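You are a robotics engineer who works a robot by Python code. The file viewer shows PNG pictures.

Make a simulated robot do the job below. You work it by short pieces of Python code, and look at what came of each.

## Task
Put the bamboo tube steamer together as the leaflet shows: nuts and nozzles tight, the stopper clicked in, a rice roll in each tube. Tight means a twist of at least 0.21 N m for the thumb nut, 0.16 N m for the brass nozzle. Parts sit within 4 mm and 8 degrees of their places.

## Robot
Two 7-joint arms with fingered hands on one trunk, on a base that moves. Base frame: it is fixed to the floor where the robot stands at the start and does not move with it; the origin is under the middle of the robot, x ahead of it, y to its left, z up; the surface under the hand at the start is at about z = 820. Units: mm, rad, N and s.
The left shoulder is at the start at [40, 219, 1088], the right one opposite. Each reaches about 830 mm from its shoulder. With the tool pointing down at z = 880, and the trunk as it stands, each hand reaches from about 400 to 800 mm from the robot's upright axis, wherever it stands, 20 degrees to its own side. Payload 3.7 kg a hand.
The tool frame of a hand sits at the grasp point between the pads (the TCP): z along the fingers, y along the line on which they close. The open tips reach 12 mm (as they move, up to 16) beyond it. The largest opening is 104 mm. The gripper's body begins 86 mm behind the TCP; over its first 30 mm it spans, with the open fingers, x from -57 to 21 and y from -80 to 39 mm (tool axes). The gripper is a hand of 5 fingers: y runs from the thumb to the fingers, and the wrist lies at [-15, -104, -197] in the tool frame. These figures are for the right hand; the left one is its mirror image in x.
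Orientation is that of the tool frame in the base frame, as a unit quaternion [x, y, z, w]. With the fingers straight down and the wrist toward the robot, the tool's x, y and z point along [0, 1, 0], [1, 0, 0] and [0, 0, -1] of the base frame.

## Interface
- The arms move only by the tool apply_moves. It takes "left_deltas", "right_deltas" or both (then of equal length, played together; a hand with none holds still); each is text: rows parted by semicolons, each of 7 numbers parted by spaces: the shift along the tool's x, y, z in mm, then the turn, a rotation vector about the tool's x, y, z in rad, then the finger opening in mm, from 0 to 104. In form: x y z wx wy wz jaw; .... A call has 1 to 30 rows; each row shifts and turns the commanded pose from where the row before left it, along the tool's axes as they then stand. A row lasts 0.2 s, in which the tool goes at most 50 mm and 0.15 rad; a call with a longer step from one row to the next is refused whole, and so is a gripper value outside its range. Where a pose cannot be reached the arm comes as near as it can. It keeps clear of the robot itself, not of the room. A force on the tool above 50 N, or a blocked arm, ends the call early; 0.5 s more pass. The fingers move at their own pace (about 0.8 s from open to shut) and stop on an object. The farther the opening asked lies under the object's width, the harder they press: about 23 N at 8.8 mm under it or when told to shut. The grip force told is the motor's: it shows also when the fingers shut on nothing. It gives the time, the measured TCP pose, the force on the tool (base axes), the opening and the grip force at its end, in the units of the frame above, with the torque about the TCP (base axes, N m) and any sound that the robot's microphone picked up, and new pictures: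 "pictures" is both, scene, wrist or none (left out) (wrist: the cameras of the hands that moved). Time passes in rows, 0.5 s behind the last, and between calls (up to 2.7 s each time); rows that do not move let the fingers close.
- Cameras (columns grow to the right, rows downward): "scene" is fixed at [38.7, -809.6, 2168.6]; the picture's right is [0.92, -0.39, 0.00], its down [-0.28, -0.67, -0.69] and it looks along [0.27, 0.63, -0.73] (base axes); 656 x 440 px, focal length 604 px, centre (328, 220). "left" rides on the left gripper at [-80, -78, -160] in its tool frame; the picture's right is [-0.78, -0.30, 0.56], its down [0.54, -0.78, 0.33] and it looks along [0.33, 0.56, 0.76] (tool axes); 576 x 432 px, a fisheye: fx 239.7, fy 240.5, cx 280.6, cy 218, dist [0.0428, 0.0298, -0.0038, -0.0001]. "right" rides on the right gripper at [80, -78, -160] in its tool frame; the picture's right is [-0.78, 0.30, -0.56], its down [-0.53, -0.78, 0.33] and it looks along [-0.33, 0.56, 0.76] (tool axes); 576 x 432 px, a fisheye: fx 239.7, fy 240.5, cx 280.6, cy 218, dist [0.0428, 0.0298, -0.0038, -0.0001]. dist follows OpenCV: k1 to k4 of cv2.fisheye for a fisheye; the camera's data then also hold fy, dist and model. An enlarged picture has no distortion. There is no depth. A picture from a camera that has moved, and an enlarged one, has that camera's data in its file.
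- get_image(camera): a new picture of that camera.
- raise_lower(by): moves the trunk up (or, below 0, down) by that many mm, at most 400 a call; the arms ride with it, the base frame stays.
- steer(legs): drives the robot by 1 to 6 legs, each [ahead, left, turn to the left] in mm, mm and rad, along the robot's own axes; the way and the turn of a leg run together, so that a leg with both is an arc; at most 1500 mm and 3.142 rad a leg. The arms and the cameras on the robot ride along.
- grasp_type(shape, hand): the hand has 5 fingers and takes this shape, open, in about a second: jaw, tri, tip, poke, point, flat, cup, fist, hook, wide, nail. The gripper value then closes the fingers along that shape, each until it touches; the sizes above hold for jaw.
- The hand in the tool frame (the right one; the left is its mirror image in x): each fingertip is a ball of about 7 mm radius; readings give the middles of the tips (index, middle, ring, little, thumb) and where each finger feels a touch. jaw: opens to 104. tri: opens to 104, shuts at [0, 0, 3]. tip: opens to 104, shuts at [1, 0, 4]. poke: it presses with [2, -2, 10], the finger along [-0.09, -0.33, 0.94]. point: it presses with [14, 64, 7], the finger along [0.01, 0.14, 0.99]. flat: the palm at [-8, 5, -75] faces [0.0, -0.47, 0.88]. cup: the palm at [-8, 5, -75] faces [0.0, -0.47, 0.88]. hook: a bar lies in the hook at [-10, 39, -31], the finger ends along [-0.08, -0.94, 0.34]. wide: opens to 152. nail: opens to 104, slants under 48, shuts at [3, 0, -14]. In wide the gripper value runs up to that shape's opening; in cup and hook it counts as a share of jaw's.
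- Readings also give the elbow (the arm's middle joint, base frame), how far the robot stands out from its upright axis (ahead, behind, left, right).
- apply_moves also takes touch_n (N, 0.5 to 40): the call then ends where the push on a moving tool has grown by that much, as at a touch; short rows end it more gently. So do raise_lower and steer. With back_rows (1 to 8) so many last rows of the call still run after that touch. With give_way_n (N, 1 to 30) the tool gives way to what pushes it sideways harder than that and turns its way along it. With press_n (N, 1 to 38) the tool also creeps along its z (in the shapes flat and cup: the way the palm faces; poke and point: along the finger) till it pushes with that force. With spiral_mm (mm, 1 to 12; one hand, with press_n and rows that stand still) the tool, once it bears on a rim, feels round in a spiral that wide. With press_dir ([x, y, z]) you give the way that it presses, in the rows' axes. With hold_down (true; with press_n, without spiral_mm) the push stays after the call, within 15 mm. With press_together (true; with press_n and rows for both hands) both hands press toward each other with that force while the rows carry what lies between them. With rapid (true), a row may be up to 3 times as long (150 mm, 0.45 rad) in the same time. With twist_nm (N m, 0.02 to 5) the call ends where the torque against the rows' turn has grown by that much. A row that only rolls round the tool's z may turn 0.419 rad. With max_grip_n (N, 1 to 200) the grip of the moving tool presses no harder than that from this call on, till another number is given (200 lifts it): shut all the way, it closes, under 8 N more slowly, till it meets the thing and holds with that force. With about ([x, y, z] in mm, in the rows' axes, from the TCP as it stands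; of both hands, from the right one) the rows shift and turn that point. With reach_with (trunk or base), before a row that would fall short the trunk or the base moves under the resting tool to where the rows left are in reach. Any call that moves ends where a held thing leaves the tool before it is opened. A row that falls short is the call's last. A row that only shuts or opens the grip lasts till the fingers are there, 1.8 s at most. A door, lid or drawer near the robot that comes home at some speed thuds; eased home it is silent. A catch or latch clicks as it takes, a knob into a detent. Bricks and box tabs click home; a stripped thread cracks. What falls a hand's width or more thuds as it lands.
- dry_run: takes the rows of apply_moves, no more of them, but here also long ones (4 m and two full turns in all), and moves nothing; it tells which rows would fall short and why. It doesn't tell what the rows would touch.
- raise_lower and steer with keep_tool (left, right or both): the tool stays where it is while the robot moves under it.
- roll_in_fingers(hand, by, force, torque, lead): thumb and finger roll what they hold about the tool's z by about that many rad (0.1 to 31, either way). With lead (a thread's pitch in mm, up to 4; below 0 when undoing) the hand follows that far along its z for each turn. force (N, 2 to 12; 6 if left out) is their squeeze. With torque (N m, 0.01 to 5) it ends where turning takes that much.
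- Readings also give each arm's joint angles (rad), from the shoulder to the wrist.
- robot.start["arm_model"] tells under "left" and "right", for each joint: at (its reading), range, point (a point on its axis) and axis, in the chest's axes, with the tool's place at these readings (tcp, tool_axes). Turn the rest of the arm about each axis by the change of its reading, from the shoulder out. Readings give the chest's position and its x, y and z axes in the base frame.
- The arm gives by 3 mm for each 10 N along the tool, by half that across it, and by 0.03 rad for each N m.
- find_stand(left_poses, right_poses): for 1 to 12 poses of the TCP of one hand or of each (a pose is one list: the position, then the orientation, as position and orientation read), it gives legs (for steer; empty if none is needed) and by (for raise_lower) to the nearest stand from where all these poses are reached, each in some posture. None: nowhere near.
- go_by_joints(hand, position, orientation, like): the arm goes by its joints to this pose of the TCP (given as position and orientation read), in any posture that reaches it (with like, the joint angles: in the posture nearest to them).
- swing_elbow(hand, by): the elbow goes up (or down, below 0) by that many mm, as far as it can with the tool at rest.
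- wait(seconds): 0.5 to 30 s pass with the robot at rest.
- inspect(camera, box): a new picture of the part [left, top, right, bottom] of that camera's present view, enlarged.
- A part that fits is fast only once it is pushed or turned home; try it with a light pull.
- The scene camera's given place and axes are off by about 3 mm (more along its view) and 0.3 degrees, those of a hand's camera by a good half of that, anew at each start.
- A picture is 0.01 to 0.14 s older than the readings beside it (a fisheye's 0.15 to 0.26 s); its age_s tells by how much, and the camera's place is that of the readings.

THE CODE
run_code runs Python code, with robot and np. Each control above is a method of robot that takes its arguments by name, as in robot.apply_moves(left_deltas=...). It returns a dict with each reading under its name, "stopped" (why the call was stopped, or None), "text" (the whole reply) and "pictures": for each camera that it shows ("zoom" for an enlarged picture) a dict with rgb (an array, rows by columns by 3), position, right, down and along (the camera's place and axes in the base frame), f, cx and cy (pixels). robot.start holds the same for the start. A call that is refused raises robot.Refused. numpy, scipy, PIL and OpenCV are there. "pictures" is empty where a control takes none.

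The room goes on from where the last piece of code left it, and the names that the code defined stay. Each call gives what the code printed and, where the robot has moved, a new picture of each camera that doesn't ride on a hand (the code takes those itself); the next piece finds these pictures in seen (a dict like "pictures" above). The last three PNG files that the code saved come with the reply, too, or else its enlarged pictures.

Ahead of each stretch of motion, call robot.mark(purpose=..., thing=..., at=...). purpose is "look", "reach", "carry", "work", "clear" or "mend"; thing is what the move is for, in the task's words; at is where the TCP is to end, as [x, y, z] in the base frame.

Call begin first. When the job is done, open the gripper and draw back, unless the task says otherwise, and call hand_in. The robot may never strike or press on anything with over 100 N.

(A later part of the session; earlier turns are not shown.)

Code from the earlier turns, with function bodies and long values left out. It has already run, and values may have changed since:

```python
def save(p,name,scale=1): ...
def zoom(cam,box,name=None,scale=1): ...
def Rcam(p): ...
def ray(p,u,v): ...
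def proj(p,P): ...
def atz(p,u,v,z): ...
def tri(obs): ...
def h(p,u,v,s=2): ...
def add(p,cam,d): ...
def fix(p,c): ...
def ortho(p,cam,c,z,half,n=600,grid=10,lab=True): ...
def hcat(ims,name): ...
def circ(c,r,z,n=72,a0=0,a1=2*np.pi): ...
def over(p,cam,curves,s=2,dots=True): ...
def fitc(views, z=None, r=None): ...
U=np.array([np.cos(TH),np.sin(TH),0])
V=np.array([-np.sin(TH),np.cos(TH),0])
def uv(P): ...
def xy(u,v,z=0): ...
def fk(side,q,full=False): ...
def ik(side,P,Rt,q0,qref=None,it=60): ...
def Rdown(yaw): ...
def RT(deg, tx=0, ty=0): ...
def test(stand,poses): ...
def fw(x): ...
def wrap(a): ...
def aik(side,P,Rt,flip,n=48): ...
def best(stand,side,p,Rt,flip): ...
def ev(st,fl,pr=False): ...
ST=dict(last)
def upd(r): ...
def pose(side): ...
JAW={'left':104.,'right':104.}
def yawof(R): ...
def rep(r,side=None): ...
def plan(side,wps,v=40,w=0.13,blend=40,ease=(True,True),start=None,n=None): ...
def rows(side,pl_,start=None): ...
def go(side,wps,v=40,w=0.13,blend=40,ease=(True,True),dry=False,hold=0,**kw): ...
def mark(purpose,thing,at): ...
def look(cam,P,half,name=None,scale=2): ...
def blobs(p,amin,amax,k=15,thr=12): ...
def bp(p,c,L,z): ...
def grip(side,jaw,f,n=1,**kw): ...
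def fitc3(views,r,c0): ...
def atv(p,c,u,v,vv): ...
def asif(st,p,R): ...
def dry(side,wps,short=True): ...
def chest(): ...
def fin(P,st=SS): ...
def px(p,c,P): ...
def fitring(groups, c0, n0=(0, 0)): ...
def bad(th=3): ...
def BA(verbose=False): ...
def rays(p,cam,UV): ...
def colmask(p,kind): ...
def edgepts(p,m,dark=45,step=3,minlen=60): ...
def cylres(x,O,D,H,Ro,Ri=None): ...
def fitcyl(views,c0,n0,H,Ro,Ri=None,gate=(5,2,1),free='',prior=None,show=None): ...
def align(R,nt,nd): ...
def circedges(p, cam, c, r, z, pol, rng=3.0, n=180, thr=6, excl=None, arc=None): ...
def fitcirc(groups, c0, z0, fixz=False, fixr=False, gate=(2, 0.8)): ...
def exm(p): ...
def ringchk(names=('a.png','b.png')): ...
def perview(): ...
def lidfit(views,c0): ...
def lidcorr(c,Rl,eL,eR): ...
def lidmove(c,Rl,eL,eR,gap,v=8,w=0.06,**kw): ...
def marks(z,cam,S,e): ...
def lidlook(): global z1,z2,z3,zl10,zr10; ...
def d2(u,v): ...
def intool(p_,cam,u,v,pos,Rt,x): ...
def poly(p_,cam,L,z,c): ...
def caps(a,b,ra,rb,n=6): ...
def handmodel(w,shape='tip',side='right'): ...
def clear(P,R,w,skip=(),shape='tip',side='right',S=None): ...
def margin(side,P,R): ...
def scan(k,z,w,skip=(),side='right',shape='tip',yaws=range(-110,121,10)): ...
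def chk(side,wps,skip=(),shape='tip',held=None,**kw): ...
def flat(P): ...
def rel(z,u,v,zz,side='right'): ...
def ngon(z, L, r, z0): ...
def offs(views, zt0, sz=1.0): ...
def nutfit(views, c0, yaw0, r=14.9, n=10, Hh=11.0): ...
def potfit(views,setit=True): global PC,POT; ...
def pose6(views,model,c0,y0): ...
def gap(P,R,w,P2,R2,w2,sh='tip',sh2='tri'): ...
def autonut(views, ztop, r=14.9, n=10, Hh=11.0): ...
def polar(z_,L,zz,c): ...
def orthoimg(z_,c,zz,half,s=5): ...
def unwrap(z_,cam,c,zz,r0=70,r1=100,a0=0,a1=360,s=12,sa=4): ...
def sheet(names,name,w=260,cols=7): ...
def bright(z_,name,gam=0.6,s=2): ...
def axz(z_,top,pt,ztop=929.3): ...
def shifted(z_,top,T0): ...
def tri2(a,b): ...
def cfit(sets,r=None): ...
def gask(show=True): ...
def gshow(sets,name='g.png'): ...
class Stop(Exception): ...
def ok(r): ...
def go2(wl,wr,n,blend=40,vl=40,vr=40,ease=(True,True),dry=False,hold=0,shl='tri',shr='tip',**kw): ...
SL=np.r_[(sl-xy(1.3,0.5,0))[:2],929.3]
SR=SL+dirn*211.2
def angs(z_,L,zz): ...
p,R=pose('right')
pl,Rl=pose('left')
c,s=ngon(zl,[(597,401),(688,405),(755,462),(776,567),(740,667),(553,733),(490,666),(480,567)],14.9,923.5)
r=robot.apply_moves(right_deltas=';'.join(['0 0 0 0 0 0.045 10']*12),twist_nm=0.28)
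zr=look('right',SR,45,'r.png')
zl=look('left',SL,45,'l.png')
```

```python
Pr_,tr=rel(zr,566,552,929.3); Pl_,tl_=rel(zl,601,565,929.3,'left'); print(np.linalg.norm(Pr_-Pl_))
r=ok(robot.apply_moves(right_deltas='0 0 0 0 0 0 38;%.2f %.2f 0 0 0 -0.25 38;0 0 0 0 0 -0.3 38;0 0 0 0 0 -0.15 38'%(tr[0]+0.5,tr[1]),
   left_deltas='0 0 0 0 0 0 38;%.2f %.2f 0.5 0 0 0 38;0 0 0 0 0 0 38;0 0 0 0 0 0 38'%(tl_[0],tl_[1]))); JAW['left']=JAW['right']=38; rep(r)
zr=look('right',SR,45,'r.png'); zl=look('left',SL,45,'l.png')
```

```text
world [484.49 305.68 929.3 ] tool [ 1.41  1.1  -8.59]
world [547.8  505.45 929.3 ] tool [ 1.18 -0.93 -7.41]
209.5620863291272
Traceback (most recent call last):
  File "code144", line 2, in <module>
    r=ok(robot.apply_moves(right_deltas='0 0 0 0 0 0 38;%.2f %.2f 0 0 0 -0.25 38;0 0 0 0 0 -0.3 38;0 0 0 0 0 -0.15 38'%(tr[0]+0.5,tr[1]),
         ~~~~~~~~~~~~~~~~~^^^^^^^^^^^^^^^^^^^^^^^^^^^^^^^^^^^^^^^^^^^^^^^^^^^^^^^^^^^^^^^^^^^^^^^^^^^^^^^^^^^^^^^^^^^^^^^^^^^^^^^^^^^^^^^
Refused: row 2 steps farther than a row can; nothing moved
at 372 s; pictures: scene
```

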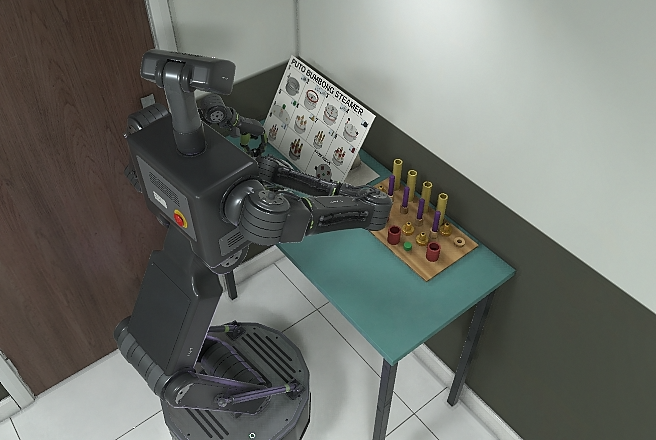

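```python
r=ok(robot.apply_moves(right_deltas='0 0 0 0 0 0 38;%.2f %.2f 0 0 0 -0.12 38;0 0 0 0 0 -0.3 38;0 0 0 0 0 -0.26 38'%(tr[0]+0.7,tr[1]+0.4),
   left_deltas='0 0 0 0 0 0 38;%.2f %.2f 0.5 0 0 0 38;0 0 0 0 0 0 38;0 0 0 0 0 0 38'%(tl_[0]-0.8,tl_[1]))); JAW['left']=JAW['right']=38; rep(r)
zr=look('right',SR,45,'r.png'); zl=look('left',SL,45,'l.png')
```

```text
t 374.8 stopped: None
  > left joints allow a turn about the tool's z of: [4.014, -1.396]
  > right joints allow a turn about the tool's z of: [2.094, -3.665]
  left uvz [548.04 508.21 920.6 ] yaw -8.2 zax [ 0. -0. -1.] F [-0.81 -0.3  -0.1 ] T [-0.02 -0.   -0.01] w 39.3 g 0.1
    q [-0.042, 0.536, 0.075, 2.384, 0.606, -1.6, 0.141] elbow [215. 600. 947.]
  right uvz [484.52 305.5  920.4 ] yaw 78.3 zax [ 0.  0. -1.] F [ 1.38 -0.28  3.1 ] T [ 0.12 -0.09 -0.05] w 37.5 g 0.0
    q [1.309, 0.419, -1.726, 2.232, 0.812, -0.993, 0.716] elbow [ 567.  -78. 1141.]
at 375 s; pictures: scene, r.png, l.png
```

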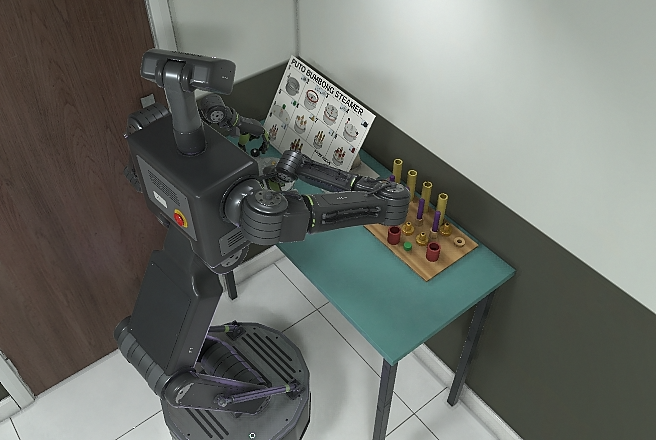

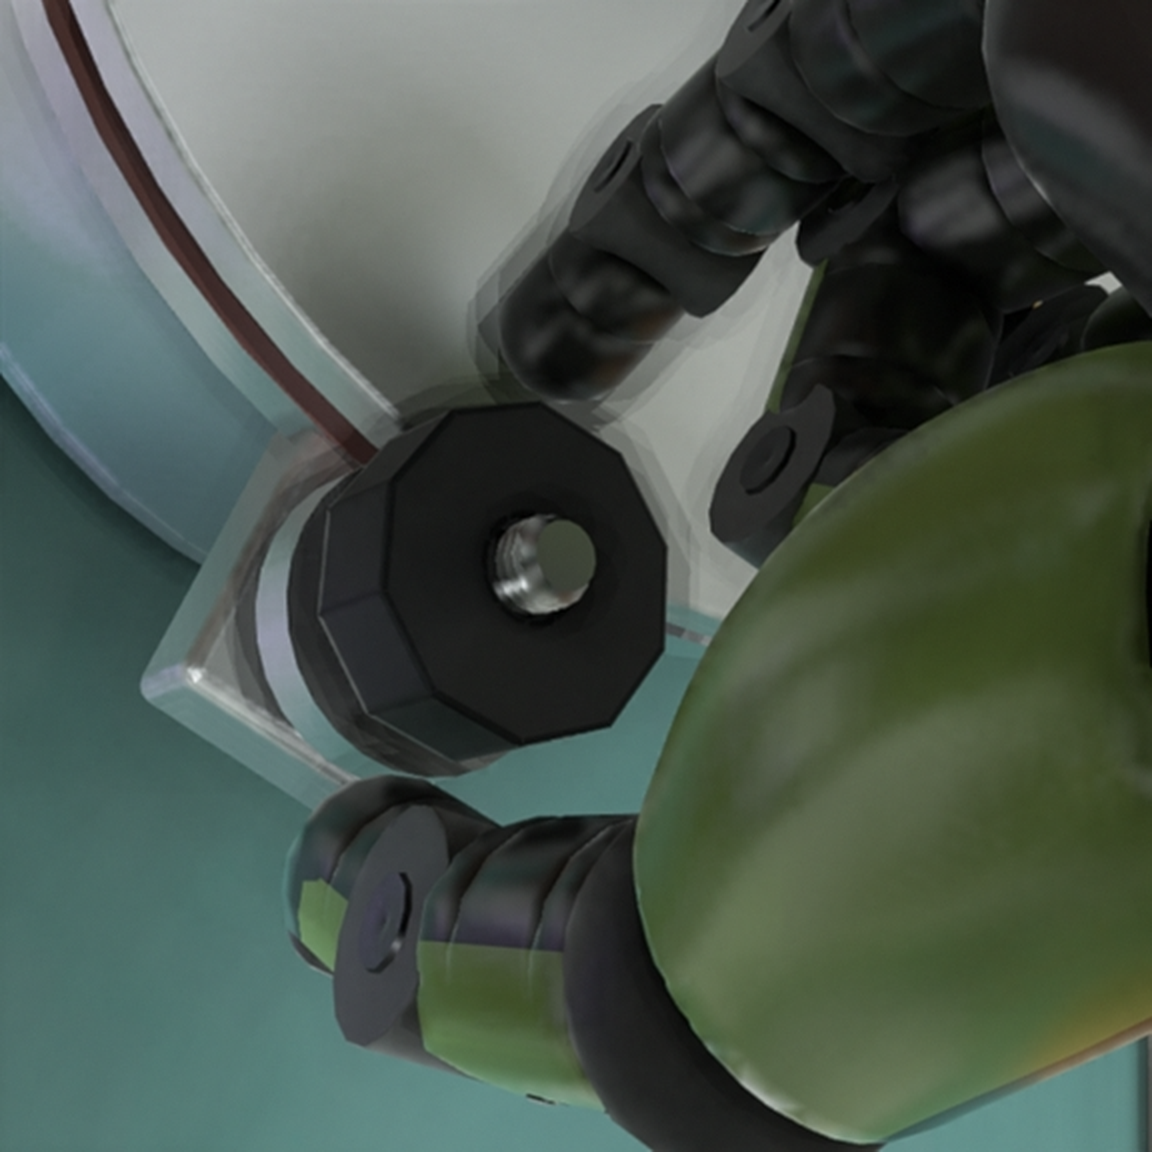

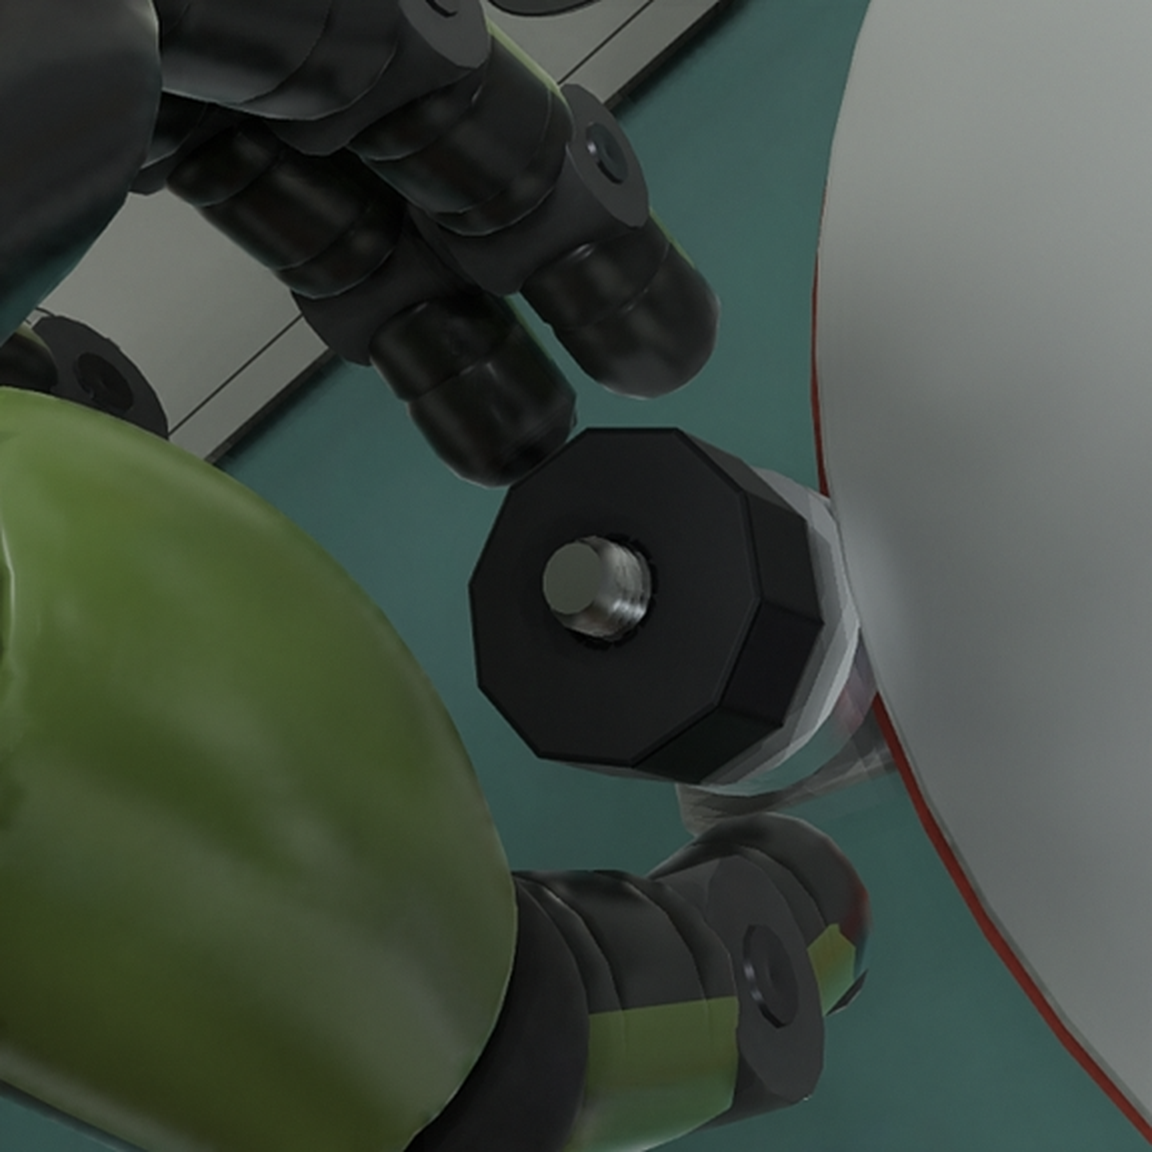

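```python
Pr_,tr=rel(zr,566,555,929.3); Pl_,tl_=rel(zl,572,578,929.3,'left')
print(angs(zr,[(452,407),(539,402),(621,454),(667,548),(665,649),(611,726),(524,743),(437,693),(384,592),(391,483)],923.3))
r=ok(robot.apply_moves(left_deltas='%.2f %.2f 0 0 0 0 33;0 0 0 0 0 0 16'%(tl_[0]*0.7,tl_[1]*0.7),max_grip_n=8)); JAW['left']=16
r=ok(robot.apply_moves(right_deltas='%.2f %.2f 0 0 0 0 33;0 0 0 0 0 0 12'%(tr[0]*0.7,tr[1]*0.7),max_grip_n=15)); JAW['right']=12; rep(r)
r=robot.apply_moves(right_deltas=';'.join(['0 0 0 0 0 0.07 12']*10),twist_nm=0.28); rep(r); print(ST['right_fingertips'],ST['left_fingertips'])
zr=look('right',SR,45,'r.png'); zl=look('left',SL,45,'l.png')
```

```text
world [484.37 304.83 929.3 ] tool [ 0.01 -0.69 -8.9 ]
world [548.08 507.68 929.3 ] tool [-0.55  0.14 -8.7 ]
(array([484.87, 305.13, 923.3 ]), np.float64(14.95), np.float64(-11.5))
t 377.6 stopped: None
  > right joints allow a turn about the tool's z of: [2.094, -3.665]
  left uvz [548.81 504.99 921.3 ] yaw -8.4 zax [ 0.   -0.01 -1.  ] F [ 0.74 -3.73  3.2 ] T [ 0.   -0.02  0.01] w 15.5 g 1.5
    q [-0.04, 0.532, 0.07, 2.386, 0.604, -1.602, 0.145] elbow [214. 599. 949.]
     left_touch [[-6.4, 12.5, 4.5], [7.8, 15.1, 4.8], None, None, [-1.6, -11.5, 2.4]]
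  right uvz [483.32 306.04 920.9 ] yaw 78.4 zax [-0.  0. -1.] F [-1.43  0.08 -0.1 ] T [0.02 0.   0.01] w 26.3 g 14.7
    q [1.307, 0.417, -1.726, 2.234, 0.813, -0.995, 0.716] elbow [ 567.  -78. 1141.]
     right_touch [[0.2, 13.9, 2.9], None, None, None, [-1.4, -14.9, 1.6]]
t 381.2 stopped: None
  > right joints allow a turn about the tool's z of: [1.396, -4.363]
  left uvz [546.45 505.85 921.3 ] yaw -8.3 zax [ 0. -0. -1.] F [ 0.95 -2.96  0.4 ] T [-0.01 -0.02  0.01] w 17.9 g 5.1
    q [-0.04, 0.532, 0.068, 2.386, 0.602, -1.602, 0.145] elbow [214. 599. 949.]
     left_touch [[-6.1, 12.2, 4.0], [7.3, 14.3, 3.6], None, None, [0.4, -12.7, 1.3]]
  right uvz [483.27 307.71 920.9 ] yaw 38.6 zax [-0.    0.01 -1.  ] F [-0.49  5.01  0.1 ] T [ 0.06 -0.03  0.21] w 23.3 g 15.3
    q [1.126, 0.244, -1.662, 2.304, 0.468, -1.62, 1.415] elbow [ 552.  -28. 1086.]
     right_touch [[-1.2, 14.6, 2.7], None, None, None, [-1.0, -12.7, 2.3]]
[[1.6, 18.3, 4.0], [-7.9, -2.1, -58.8], [-24.8, -4.6, -66.4], [-37.0, -4.8, -70.8], [-1.2, -17.2, 2.0]] [[-9.4, 13.9, 3.9], [8.6, 15.9, 3.4], [25.2, -5.9, -61.0], [37.9, -7.3, -66.2], [-2.9, -16.2, 1.3]]
at 381 s; pictures: scene, r.png, l.png
```

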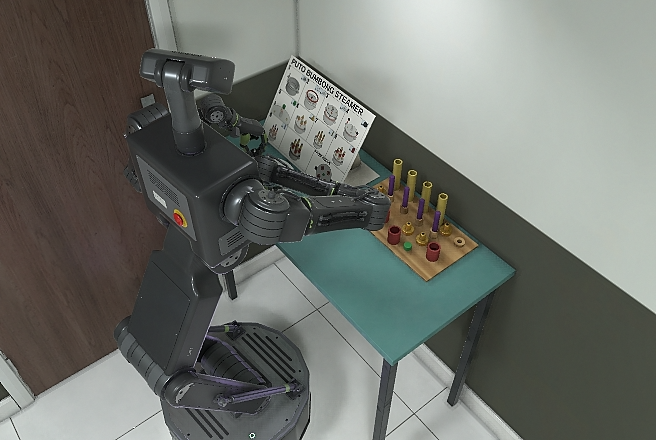

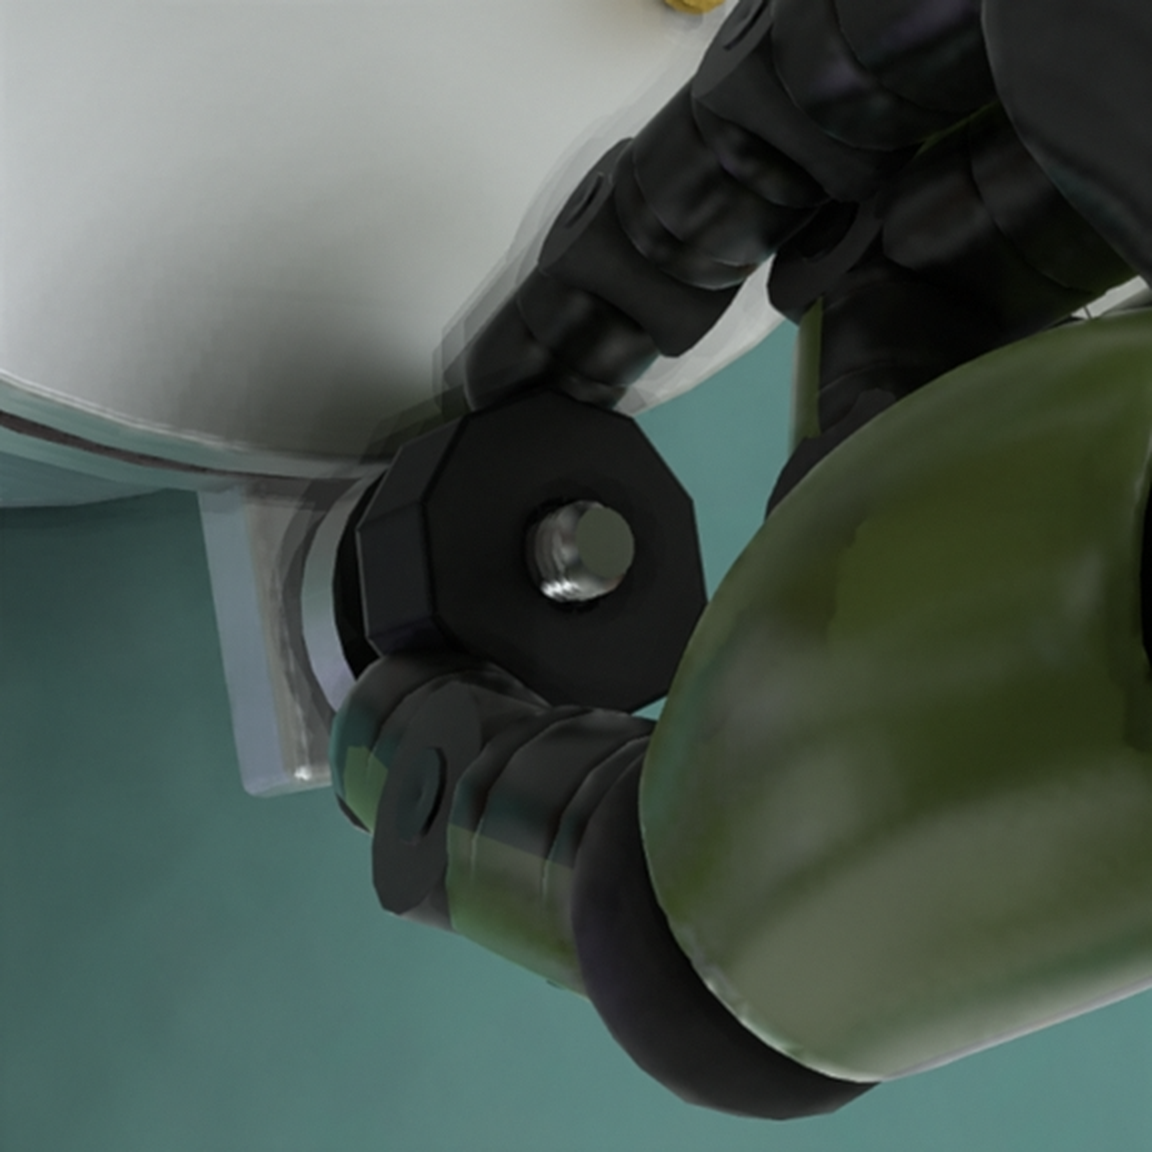

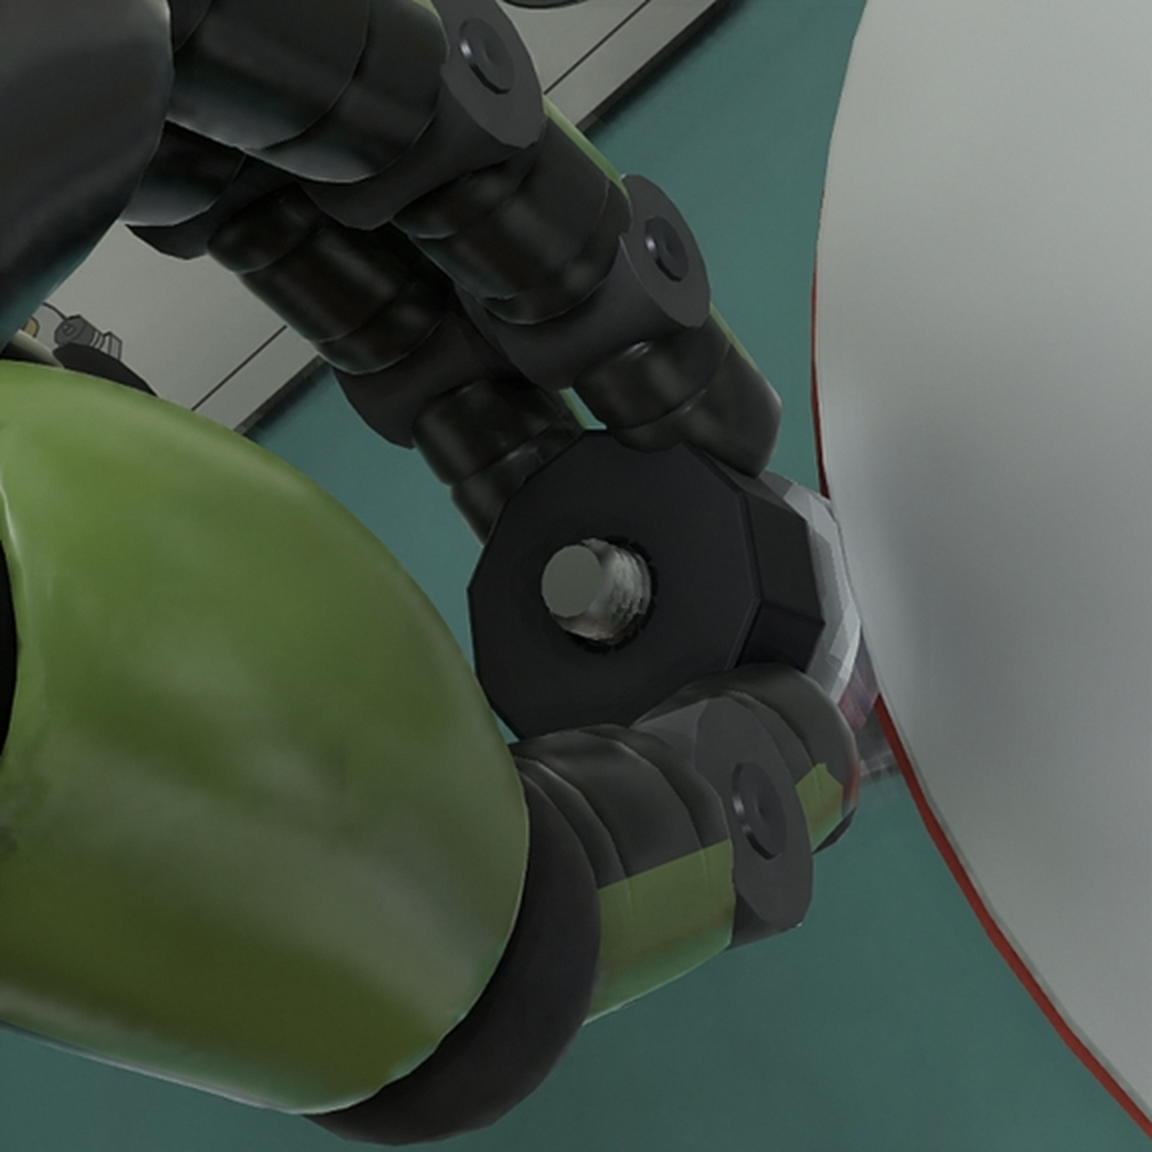

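```python
def vang(z_,L,c,zz,n=10):
    q=fix(z_,z_['cam']); C=atz(q,*h(z_,*c)[1:],zz); W=np.array([atz(q,*h(z_,u,v)[1:],zz) for u,v in L]); d=W-C; a=np.arctan2(d@V,d@U); return (np.degrees(np.angle(np.exp(1j*a*n).mean()))/n).round(1),np.linalg.norm(d,axis=1).round(1)
print(vang(zr,[(551,389),(632,417),(693,499),(706,600),(437,617),(426,502),(466,418)],(573,555),923.3))
print(vang(zl,[(585,429),(743,492),(761,597),(469,587),(479,688)],(605,595),923.6))
print(axz(zr,(605,540),(573,555)),axz(zl,(571,581),(606,596)))
rel(zr,605,540,929.3); rel(zl,571,581,929.3,'left')
```

```text
(np.float64(-2.8), array([14.7, 14.9, 14.8, 14.5, 15.2, 15. , 15.2]))
(np.float64(15.5), array([15.1, 15.2, 15.2, 14.6, 14.5]))
(np.float64(924.31), np.float64(0.28)) (np.float64(923.97), np.float64(0.18))
world [488.3  304.71 929.3 ] tool [-5.42  2.11 -8.43]
world [547.62 508.08 929.3 ] tool [ 2.35  0.86 -8.  ]
at 381 s; pictures: none, as the robot has not moved
```

```python
r=ok(robot.apply_moves(right_deltas='0 0 0 0 0 0 38;-5.6 1.6 0 0 0 -0.09 38;0 0 0 0 0 -0.09 38;0 0 0 0 0 0 38')); JAW['right']=38; rep(r)
zr=look('right',SR,45,'r.png')
```

```text
t 385.2 stopped: None
  > right joints allow a turn about the tool's z of: [1.571, -4.189]
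  left uvz [548.51 504.66 923.1 ] yaw -8.3 zax [ 0. -0. -1.] F [ 0.43 -5.2   7.2 ] T [-0.07 -0.07 -0.03] w 18.5 g 5.8
    q [-0.035, 0.534, 0.07, 2.386, 0.604, -1.604, 0.145] elbow [217. 599. 948.]
  right uvz [487.3  302.04 920.2 ] yaw 48.5 zax [ 0.  0. -1.] F [ 0.6 -1.2  2.4] T [ 0.05 -0.04 -0.01] w 40.1 g 0.1
    q [1.164, 0.319, -1.665, 2.304, 0.522, -1.454, 1.248] elbow [ 556.  -51. 1098.]
at 385 s; pictures: scene, r.png
```

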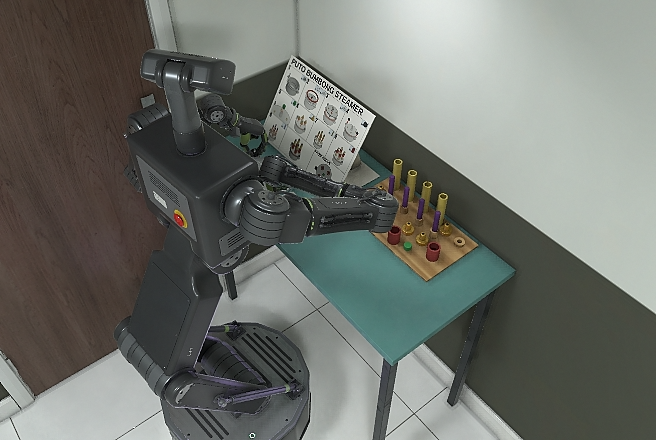

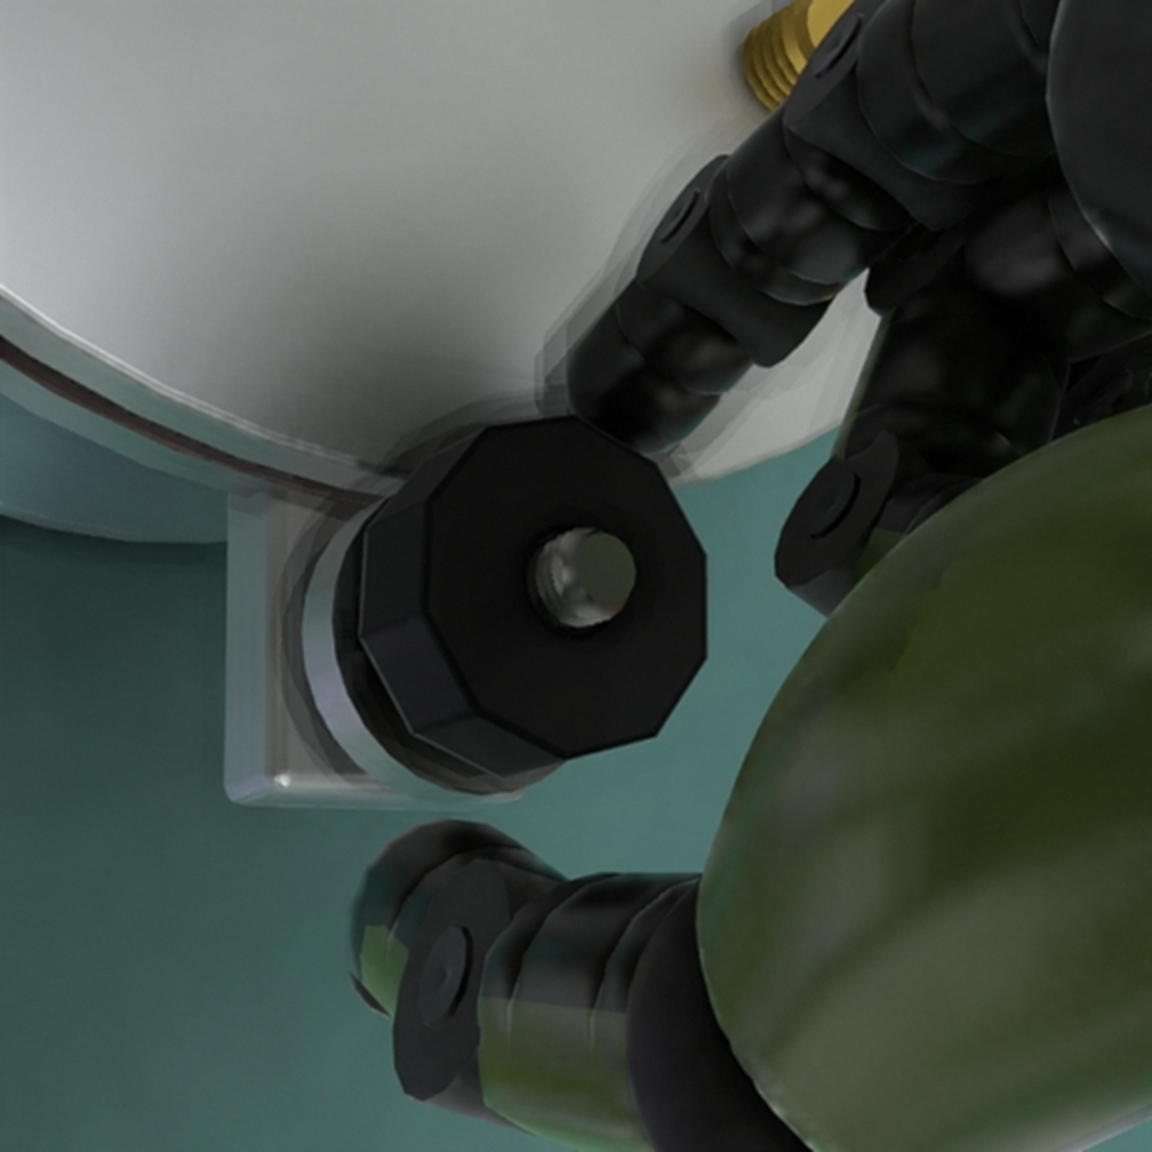

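```python
r=robot.wait(seconds=0.5); rep(r); print(ST['left_fingertips'])
zr=look('right',SR,45,'r.png'); zl=look('left',SL,45,'l.png')
```

```text
t 385.7 stopped: None
  left uvz [547.23 504.91 922.1 ] yaw -8.3 zax [ 0. -0. -1.] F [ 0.09 -2.31  2.4 ] T [0.13 0.1  0.  ] w 16.4 g 3.2
    q [-0.037, 0.534, 0.07, 2.386, 0.604, -1.604, 0.145] elbow [215. 603. 949.]
     left_mean force [1.37, -3.68, 4.28]
     left_touch [[-6.4, 11.3, 3.0], [7.5, 15.0, 3.9], None, None, [-2.2, -12.8, 3.3]]
  right uvz [488.66 302.08 919.7 ] yaw 48.5 zax [ 0. -0. -1.] F [-0.18 -0.26  0.1 ] T [ 0.01  0.01 -0.03] w 40.1 g 0.0
    q [1.164, 0.318, -1.663, 2.302, 0.524, -1.454, 1.248] elbow [ 558.  -48. 1100.]
     right_mean force [0.29, 0.03, 0.21]
[[-8.9, 13.1, 2.6], [9.0, 16.0, 4.7], [24.8, -4.5, -64.4], [36.6, -5.6, -69.6], [-3.1, -15.1, 2.6]]
at 386 s; pictures: scene, r.png, l.png
```

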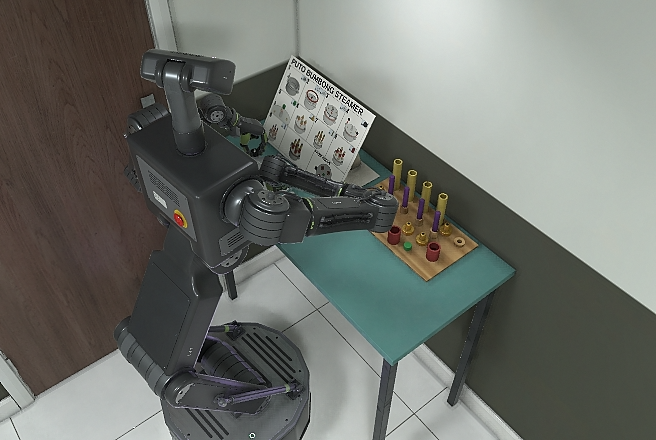

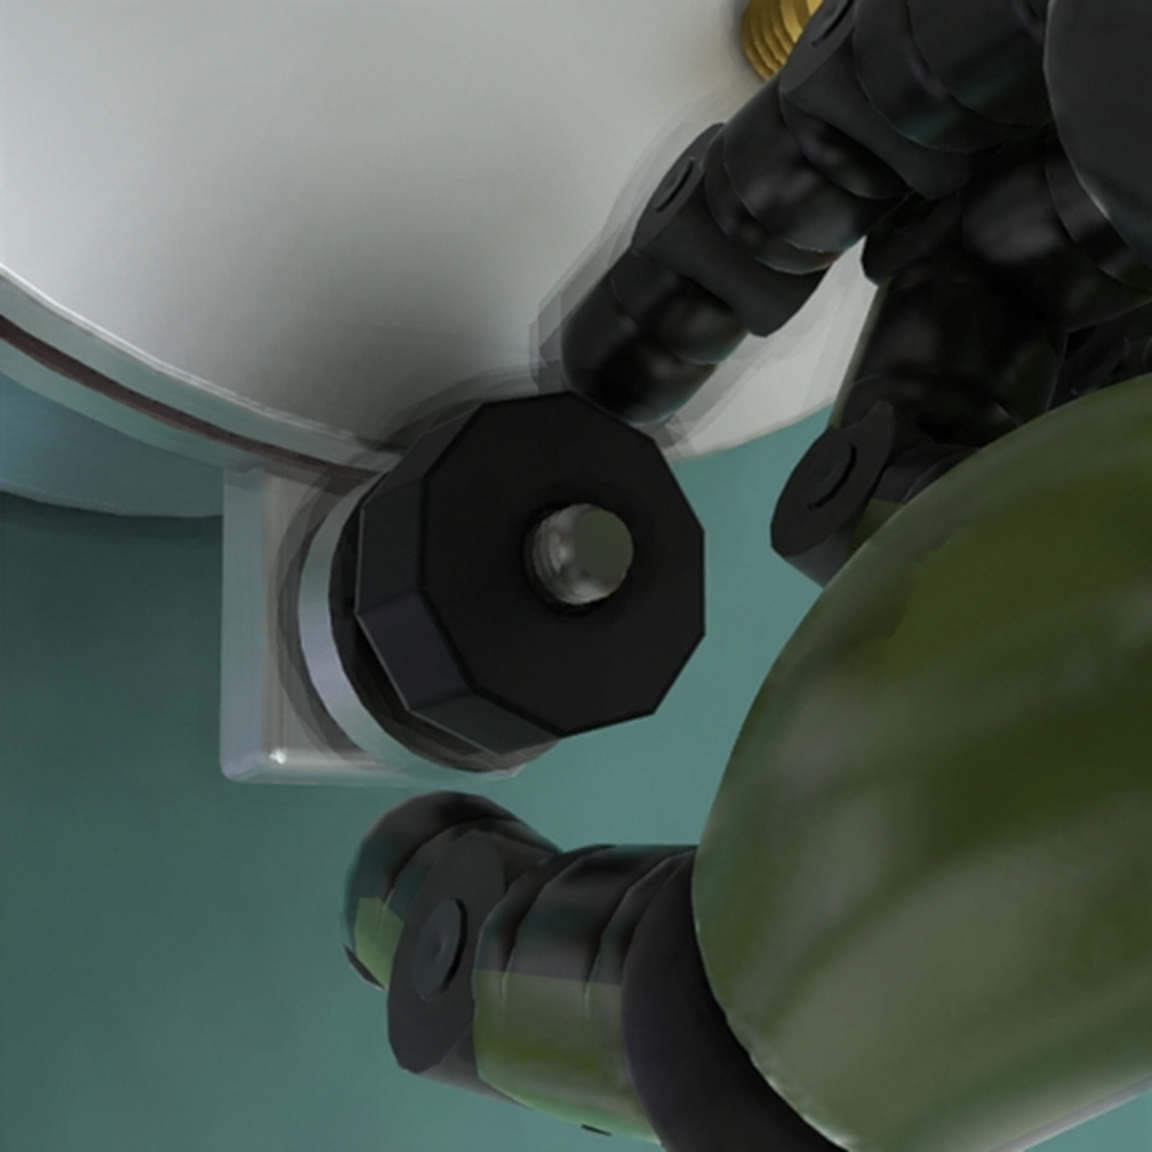

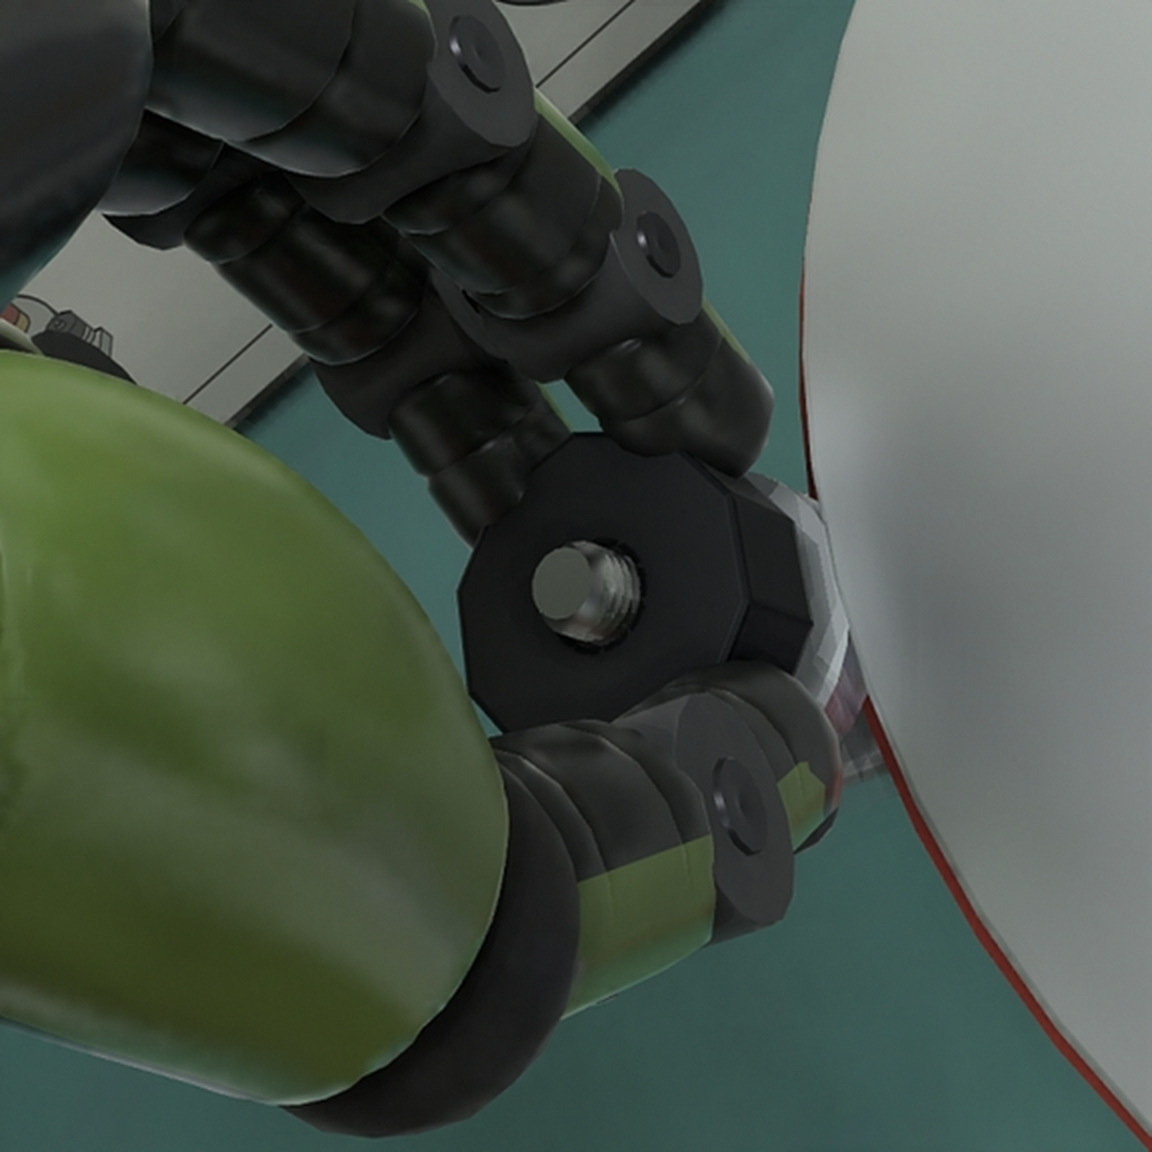

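```python
Pr_,tr=rel(zr,603,546,929.3); print(angs(zr,[(483,404),(569,391),(654,440),(704,532),(705,635),(654,713),(564,737),(474,689),(421,590),(426,482)],923.6))
r=ok(robot.apply_moves(right_deltas='%.2f %.2f -0.5 0 0 0 33;0 0 0 0 0 0 12'%(tr[0]-1.0,tr[1]*0.8),max_grip_n=16)); JAW['right']=12; rep(r,'right')
r=robot.apply_moves(right_deltas=';'.join(['0 0 0 0 0 0.07 12']*9),twist_nm=0.28); rep(r); print(ST['right_fingertips'],ST['left_fingertips'])
zr=look('right',SR,45,'r.png')
```

```text
world [487.49 305.15 929.3 ] tool [ 2.9   1.53 -9.6 ]
(array([487.76, 305.18, 923.6 ]), np.float64(15.0), np.float64(-2.7))
t 387.6 stopped: None
  > right joints allow a turn about the tool's z of: [1.571, -4.189]
  right uvz [488.42 304.22 919.6 ] yaw 48.5 zax [ 0. -0. -1.] F [ 0.86 -1.38  0.7 ] T [0.06 0.   0.01] w 22.7 g 7.1
    q [1.164, 0.311, -1.663, 2.3, 0.524, -1.459, 1.25] elbow [ 558.  -44. 1098.]
     right_touch [[0.1, 14.3, 2.9], None, None, None, [0.8, -15.7, 3.1]]
t 390.6 stopped: None
  > right joints allow a turn about the tool's z of: [1.047, -4.887]
  left uvz [547.85 505.67 920.6 ] yaw -8.3 zax [-0.   -0.01 -1.  ] F [ 0.38 -2.39 -0.1 ] T [-0.01  0.   -0.01] w 14.2 g 0.4
    q [-0.035, 0.534, 0.072, 2.384, 0.606, -1.607, 0.145] elbow [215. 600. 947.]
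     left_touch [[-6.9, 12.0, 4.8], [7.9, 14.4, 4.4], None, None, [0.7, -13.4, 1.7]]
  right uvz [487.91 304.98 921.  ] yaw 12.8 zax [-0. -0. -1.] F [ 0.23 -1.41  0.  ] T [ 0.03 -0.01  0.26] w 21.9 g 15.8
    q [1.051, 0.082, -1.63, 2.22, 0.438, -1.997, 1.758] elbow [ 544.   22. 1060.]
     right_touch [[1.1, 14.3, 3.8], None, None, None, [-0.4, -15.4, 1.6]]
[[2.1, 15.6, 2.8], [-8.2, -2.2, -59.0], [-24.6, -4.3, -65.5], [-37.2, -4.9, -69.7], [-1.5, -18.6, 3.0]] [[-8.9, 13.8, 5.3], [9.1, 16.2, 3.8], [25.0, -6.8, -57.0], [35.8, -7.6, -62.5], [-1.8, -17.2, 2.7]]
at 391 s; pictures: scene, r.png
```

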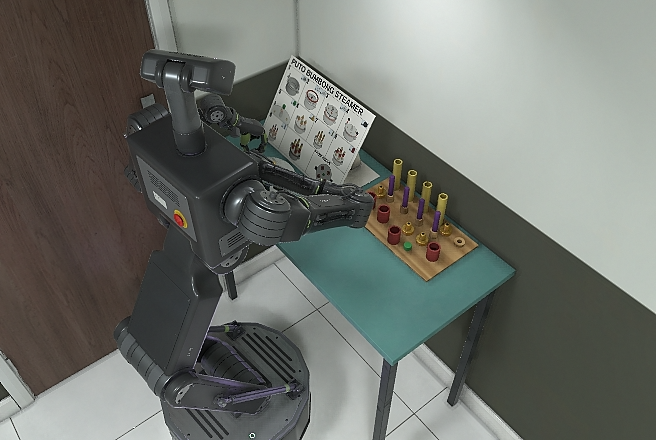

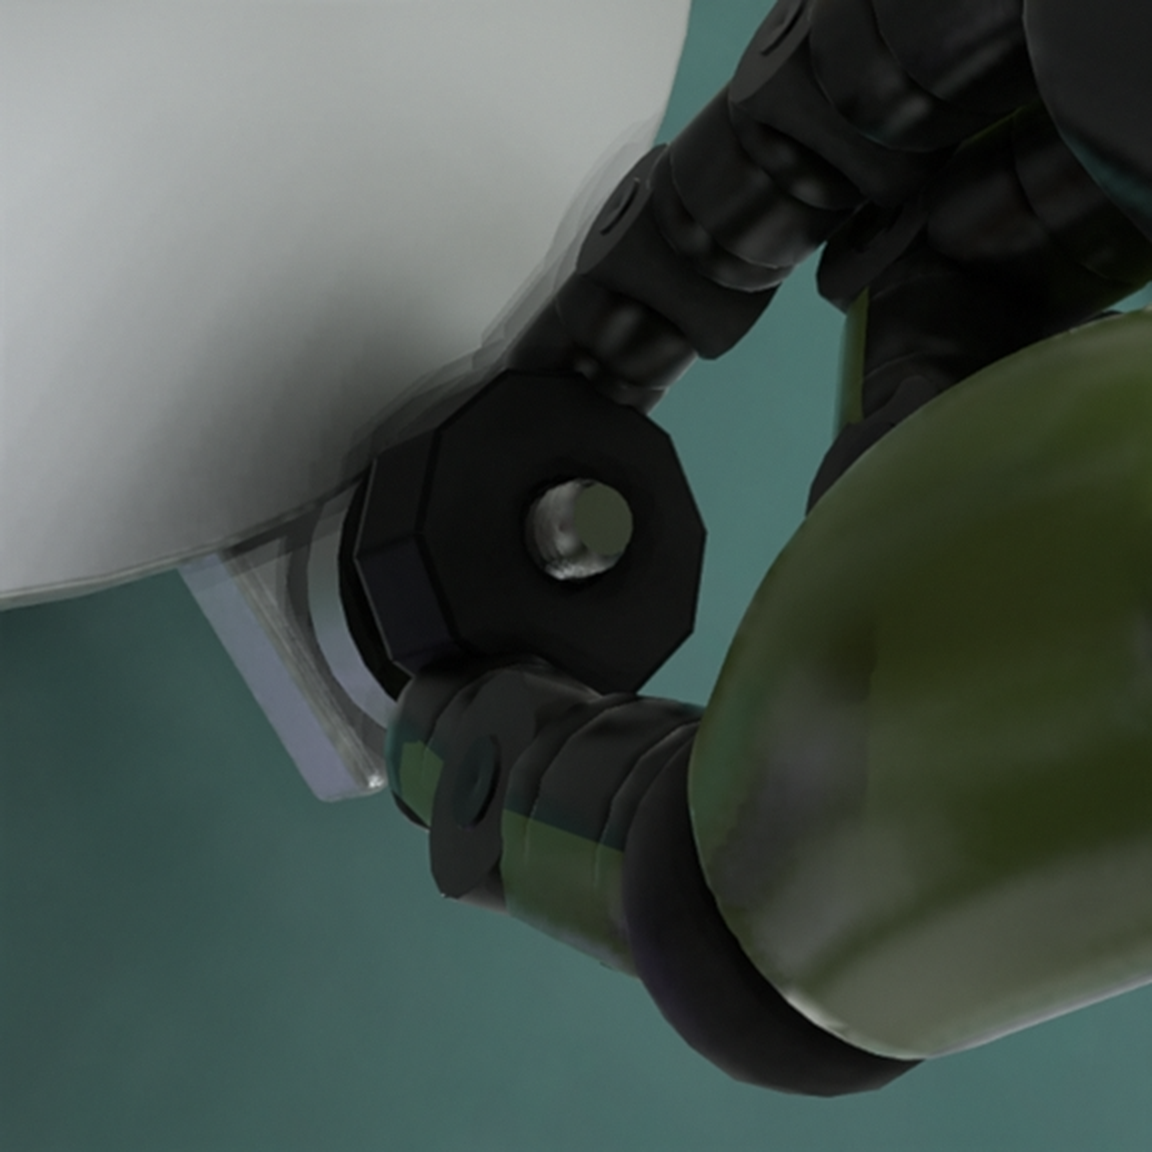

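```python
print(vang(zr,[(508,369),(669,434),(707,532),(695,628),(418,533),(438,430),(459,637)],(570,532),923.5))
r=robot.apply_moves(right_deltas=';'.join(['0 0 0 0 0 0.04 12']*3),twist_nm=0.05); rep(r,'right')
zr=look('right',SR,45,'r.png')
r=robot.apply_moves(left_deltas=';'.join(['0 0 0 0 0 0.05 10']*10),twist_nm=0.28,max_grip_n=18); JAW['left']=10; rep(r); print(ST['left_fingertips'])
zl=look('left',SL,45,'l.png')
```

```text
(np.float64(-11.7), array([15.1, 15. , 14.9, 14.9, 15.2, 15.1, 14.9]))
t 391.6 stopped: None
  > right joints allow a turn about the tool's z of: [0.873, -1.745]
  right uvz [487.66 304.84 920.8 ] yaw 6.4 zax [-0. -0. -1.] F [-2.28 -3.   -0.1 ] T [-0.01  0.    0.27] w 22.0 g 15.5
    q [1.168, 0.028, -1.714, 2.185, 0.571, -2.007, 1.997] elbow [ 558.   40. 1094.]
     right_touch [[0.7, 14.6, 3.4], None, None, None, [0.1, -15.2, 1.5]]
t 394.3 stopped: stopped in row 8 (left hand): the torque grew by the amount asked; the commanded pose is now the measured one
  > left joints allow a turn about the tool's z of: [3.665, -1.745]
  > stopped in row 8 (left hand): the torque grew by the amount asked; the commanded pose is now the measured one
  left uvz [547.03 505.69 921.2 ] yaw -28.3 zax [ 0.01  0.   -1.  ] F [ 0.41 -0.01  0.4 ] T [-0.   -0.04  0.29] w 14.2 g 11.2
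    q [-0.026, 0.641, 0.103, 2.288, 0.913, -1.515, -0.164] elbow [216. 629. 969.]
     left_touch [[-7.4, 11.2, 3.4], [8.1, 12.7, 4.1], None, None, [-4.9, -12.9, 2.7]]
  right uvz [487.73 304.72 920.8 ] yaw 6.5 zax [-0.   -0.01 -1.  ] F [-0.45 -2.78  0.6 ] T [ 0.04 -0.    0.26] w 22.0 g 15.7
    q [1.169, 0.031, -1.712, 2.187, 0.572, -2.004, 1.99] elbow [ 559.   42. 1094.]
     right_touch [[0.9, 14.6, 3.2], None, None, None, [0.6, -15.0, 1.8]]
[[-9.0, 13.2, 4.0], [8.6, 12.8, 4.5], [25.2, -3.8, -66.0], [34.7, -5.8, -70.9], [-5.5, -14.4, 2.5]]
at 394 s; pictures: scene, r.png, l.png
```

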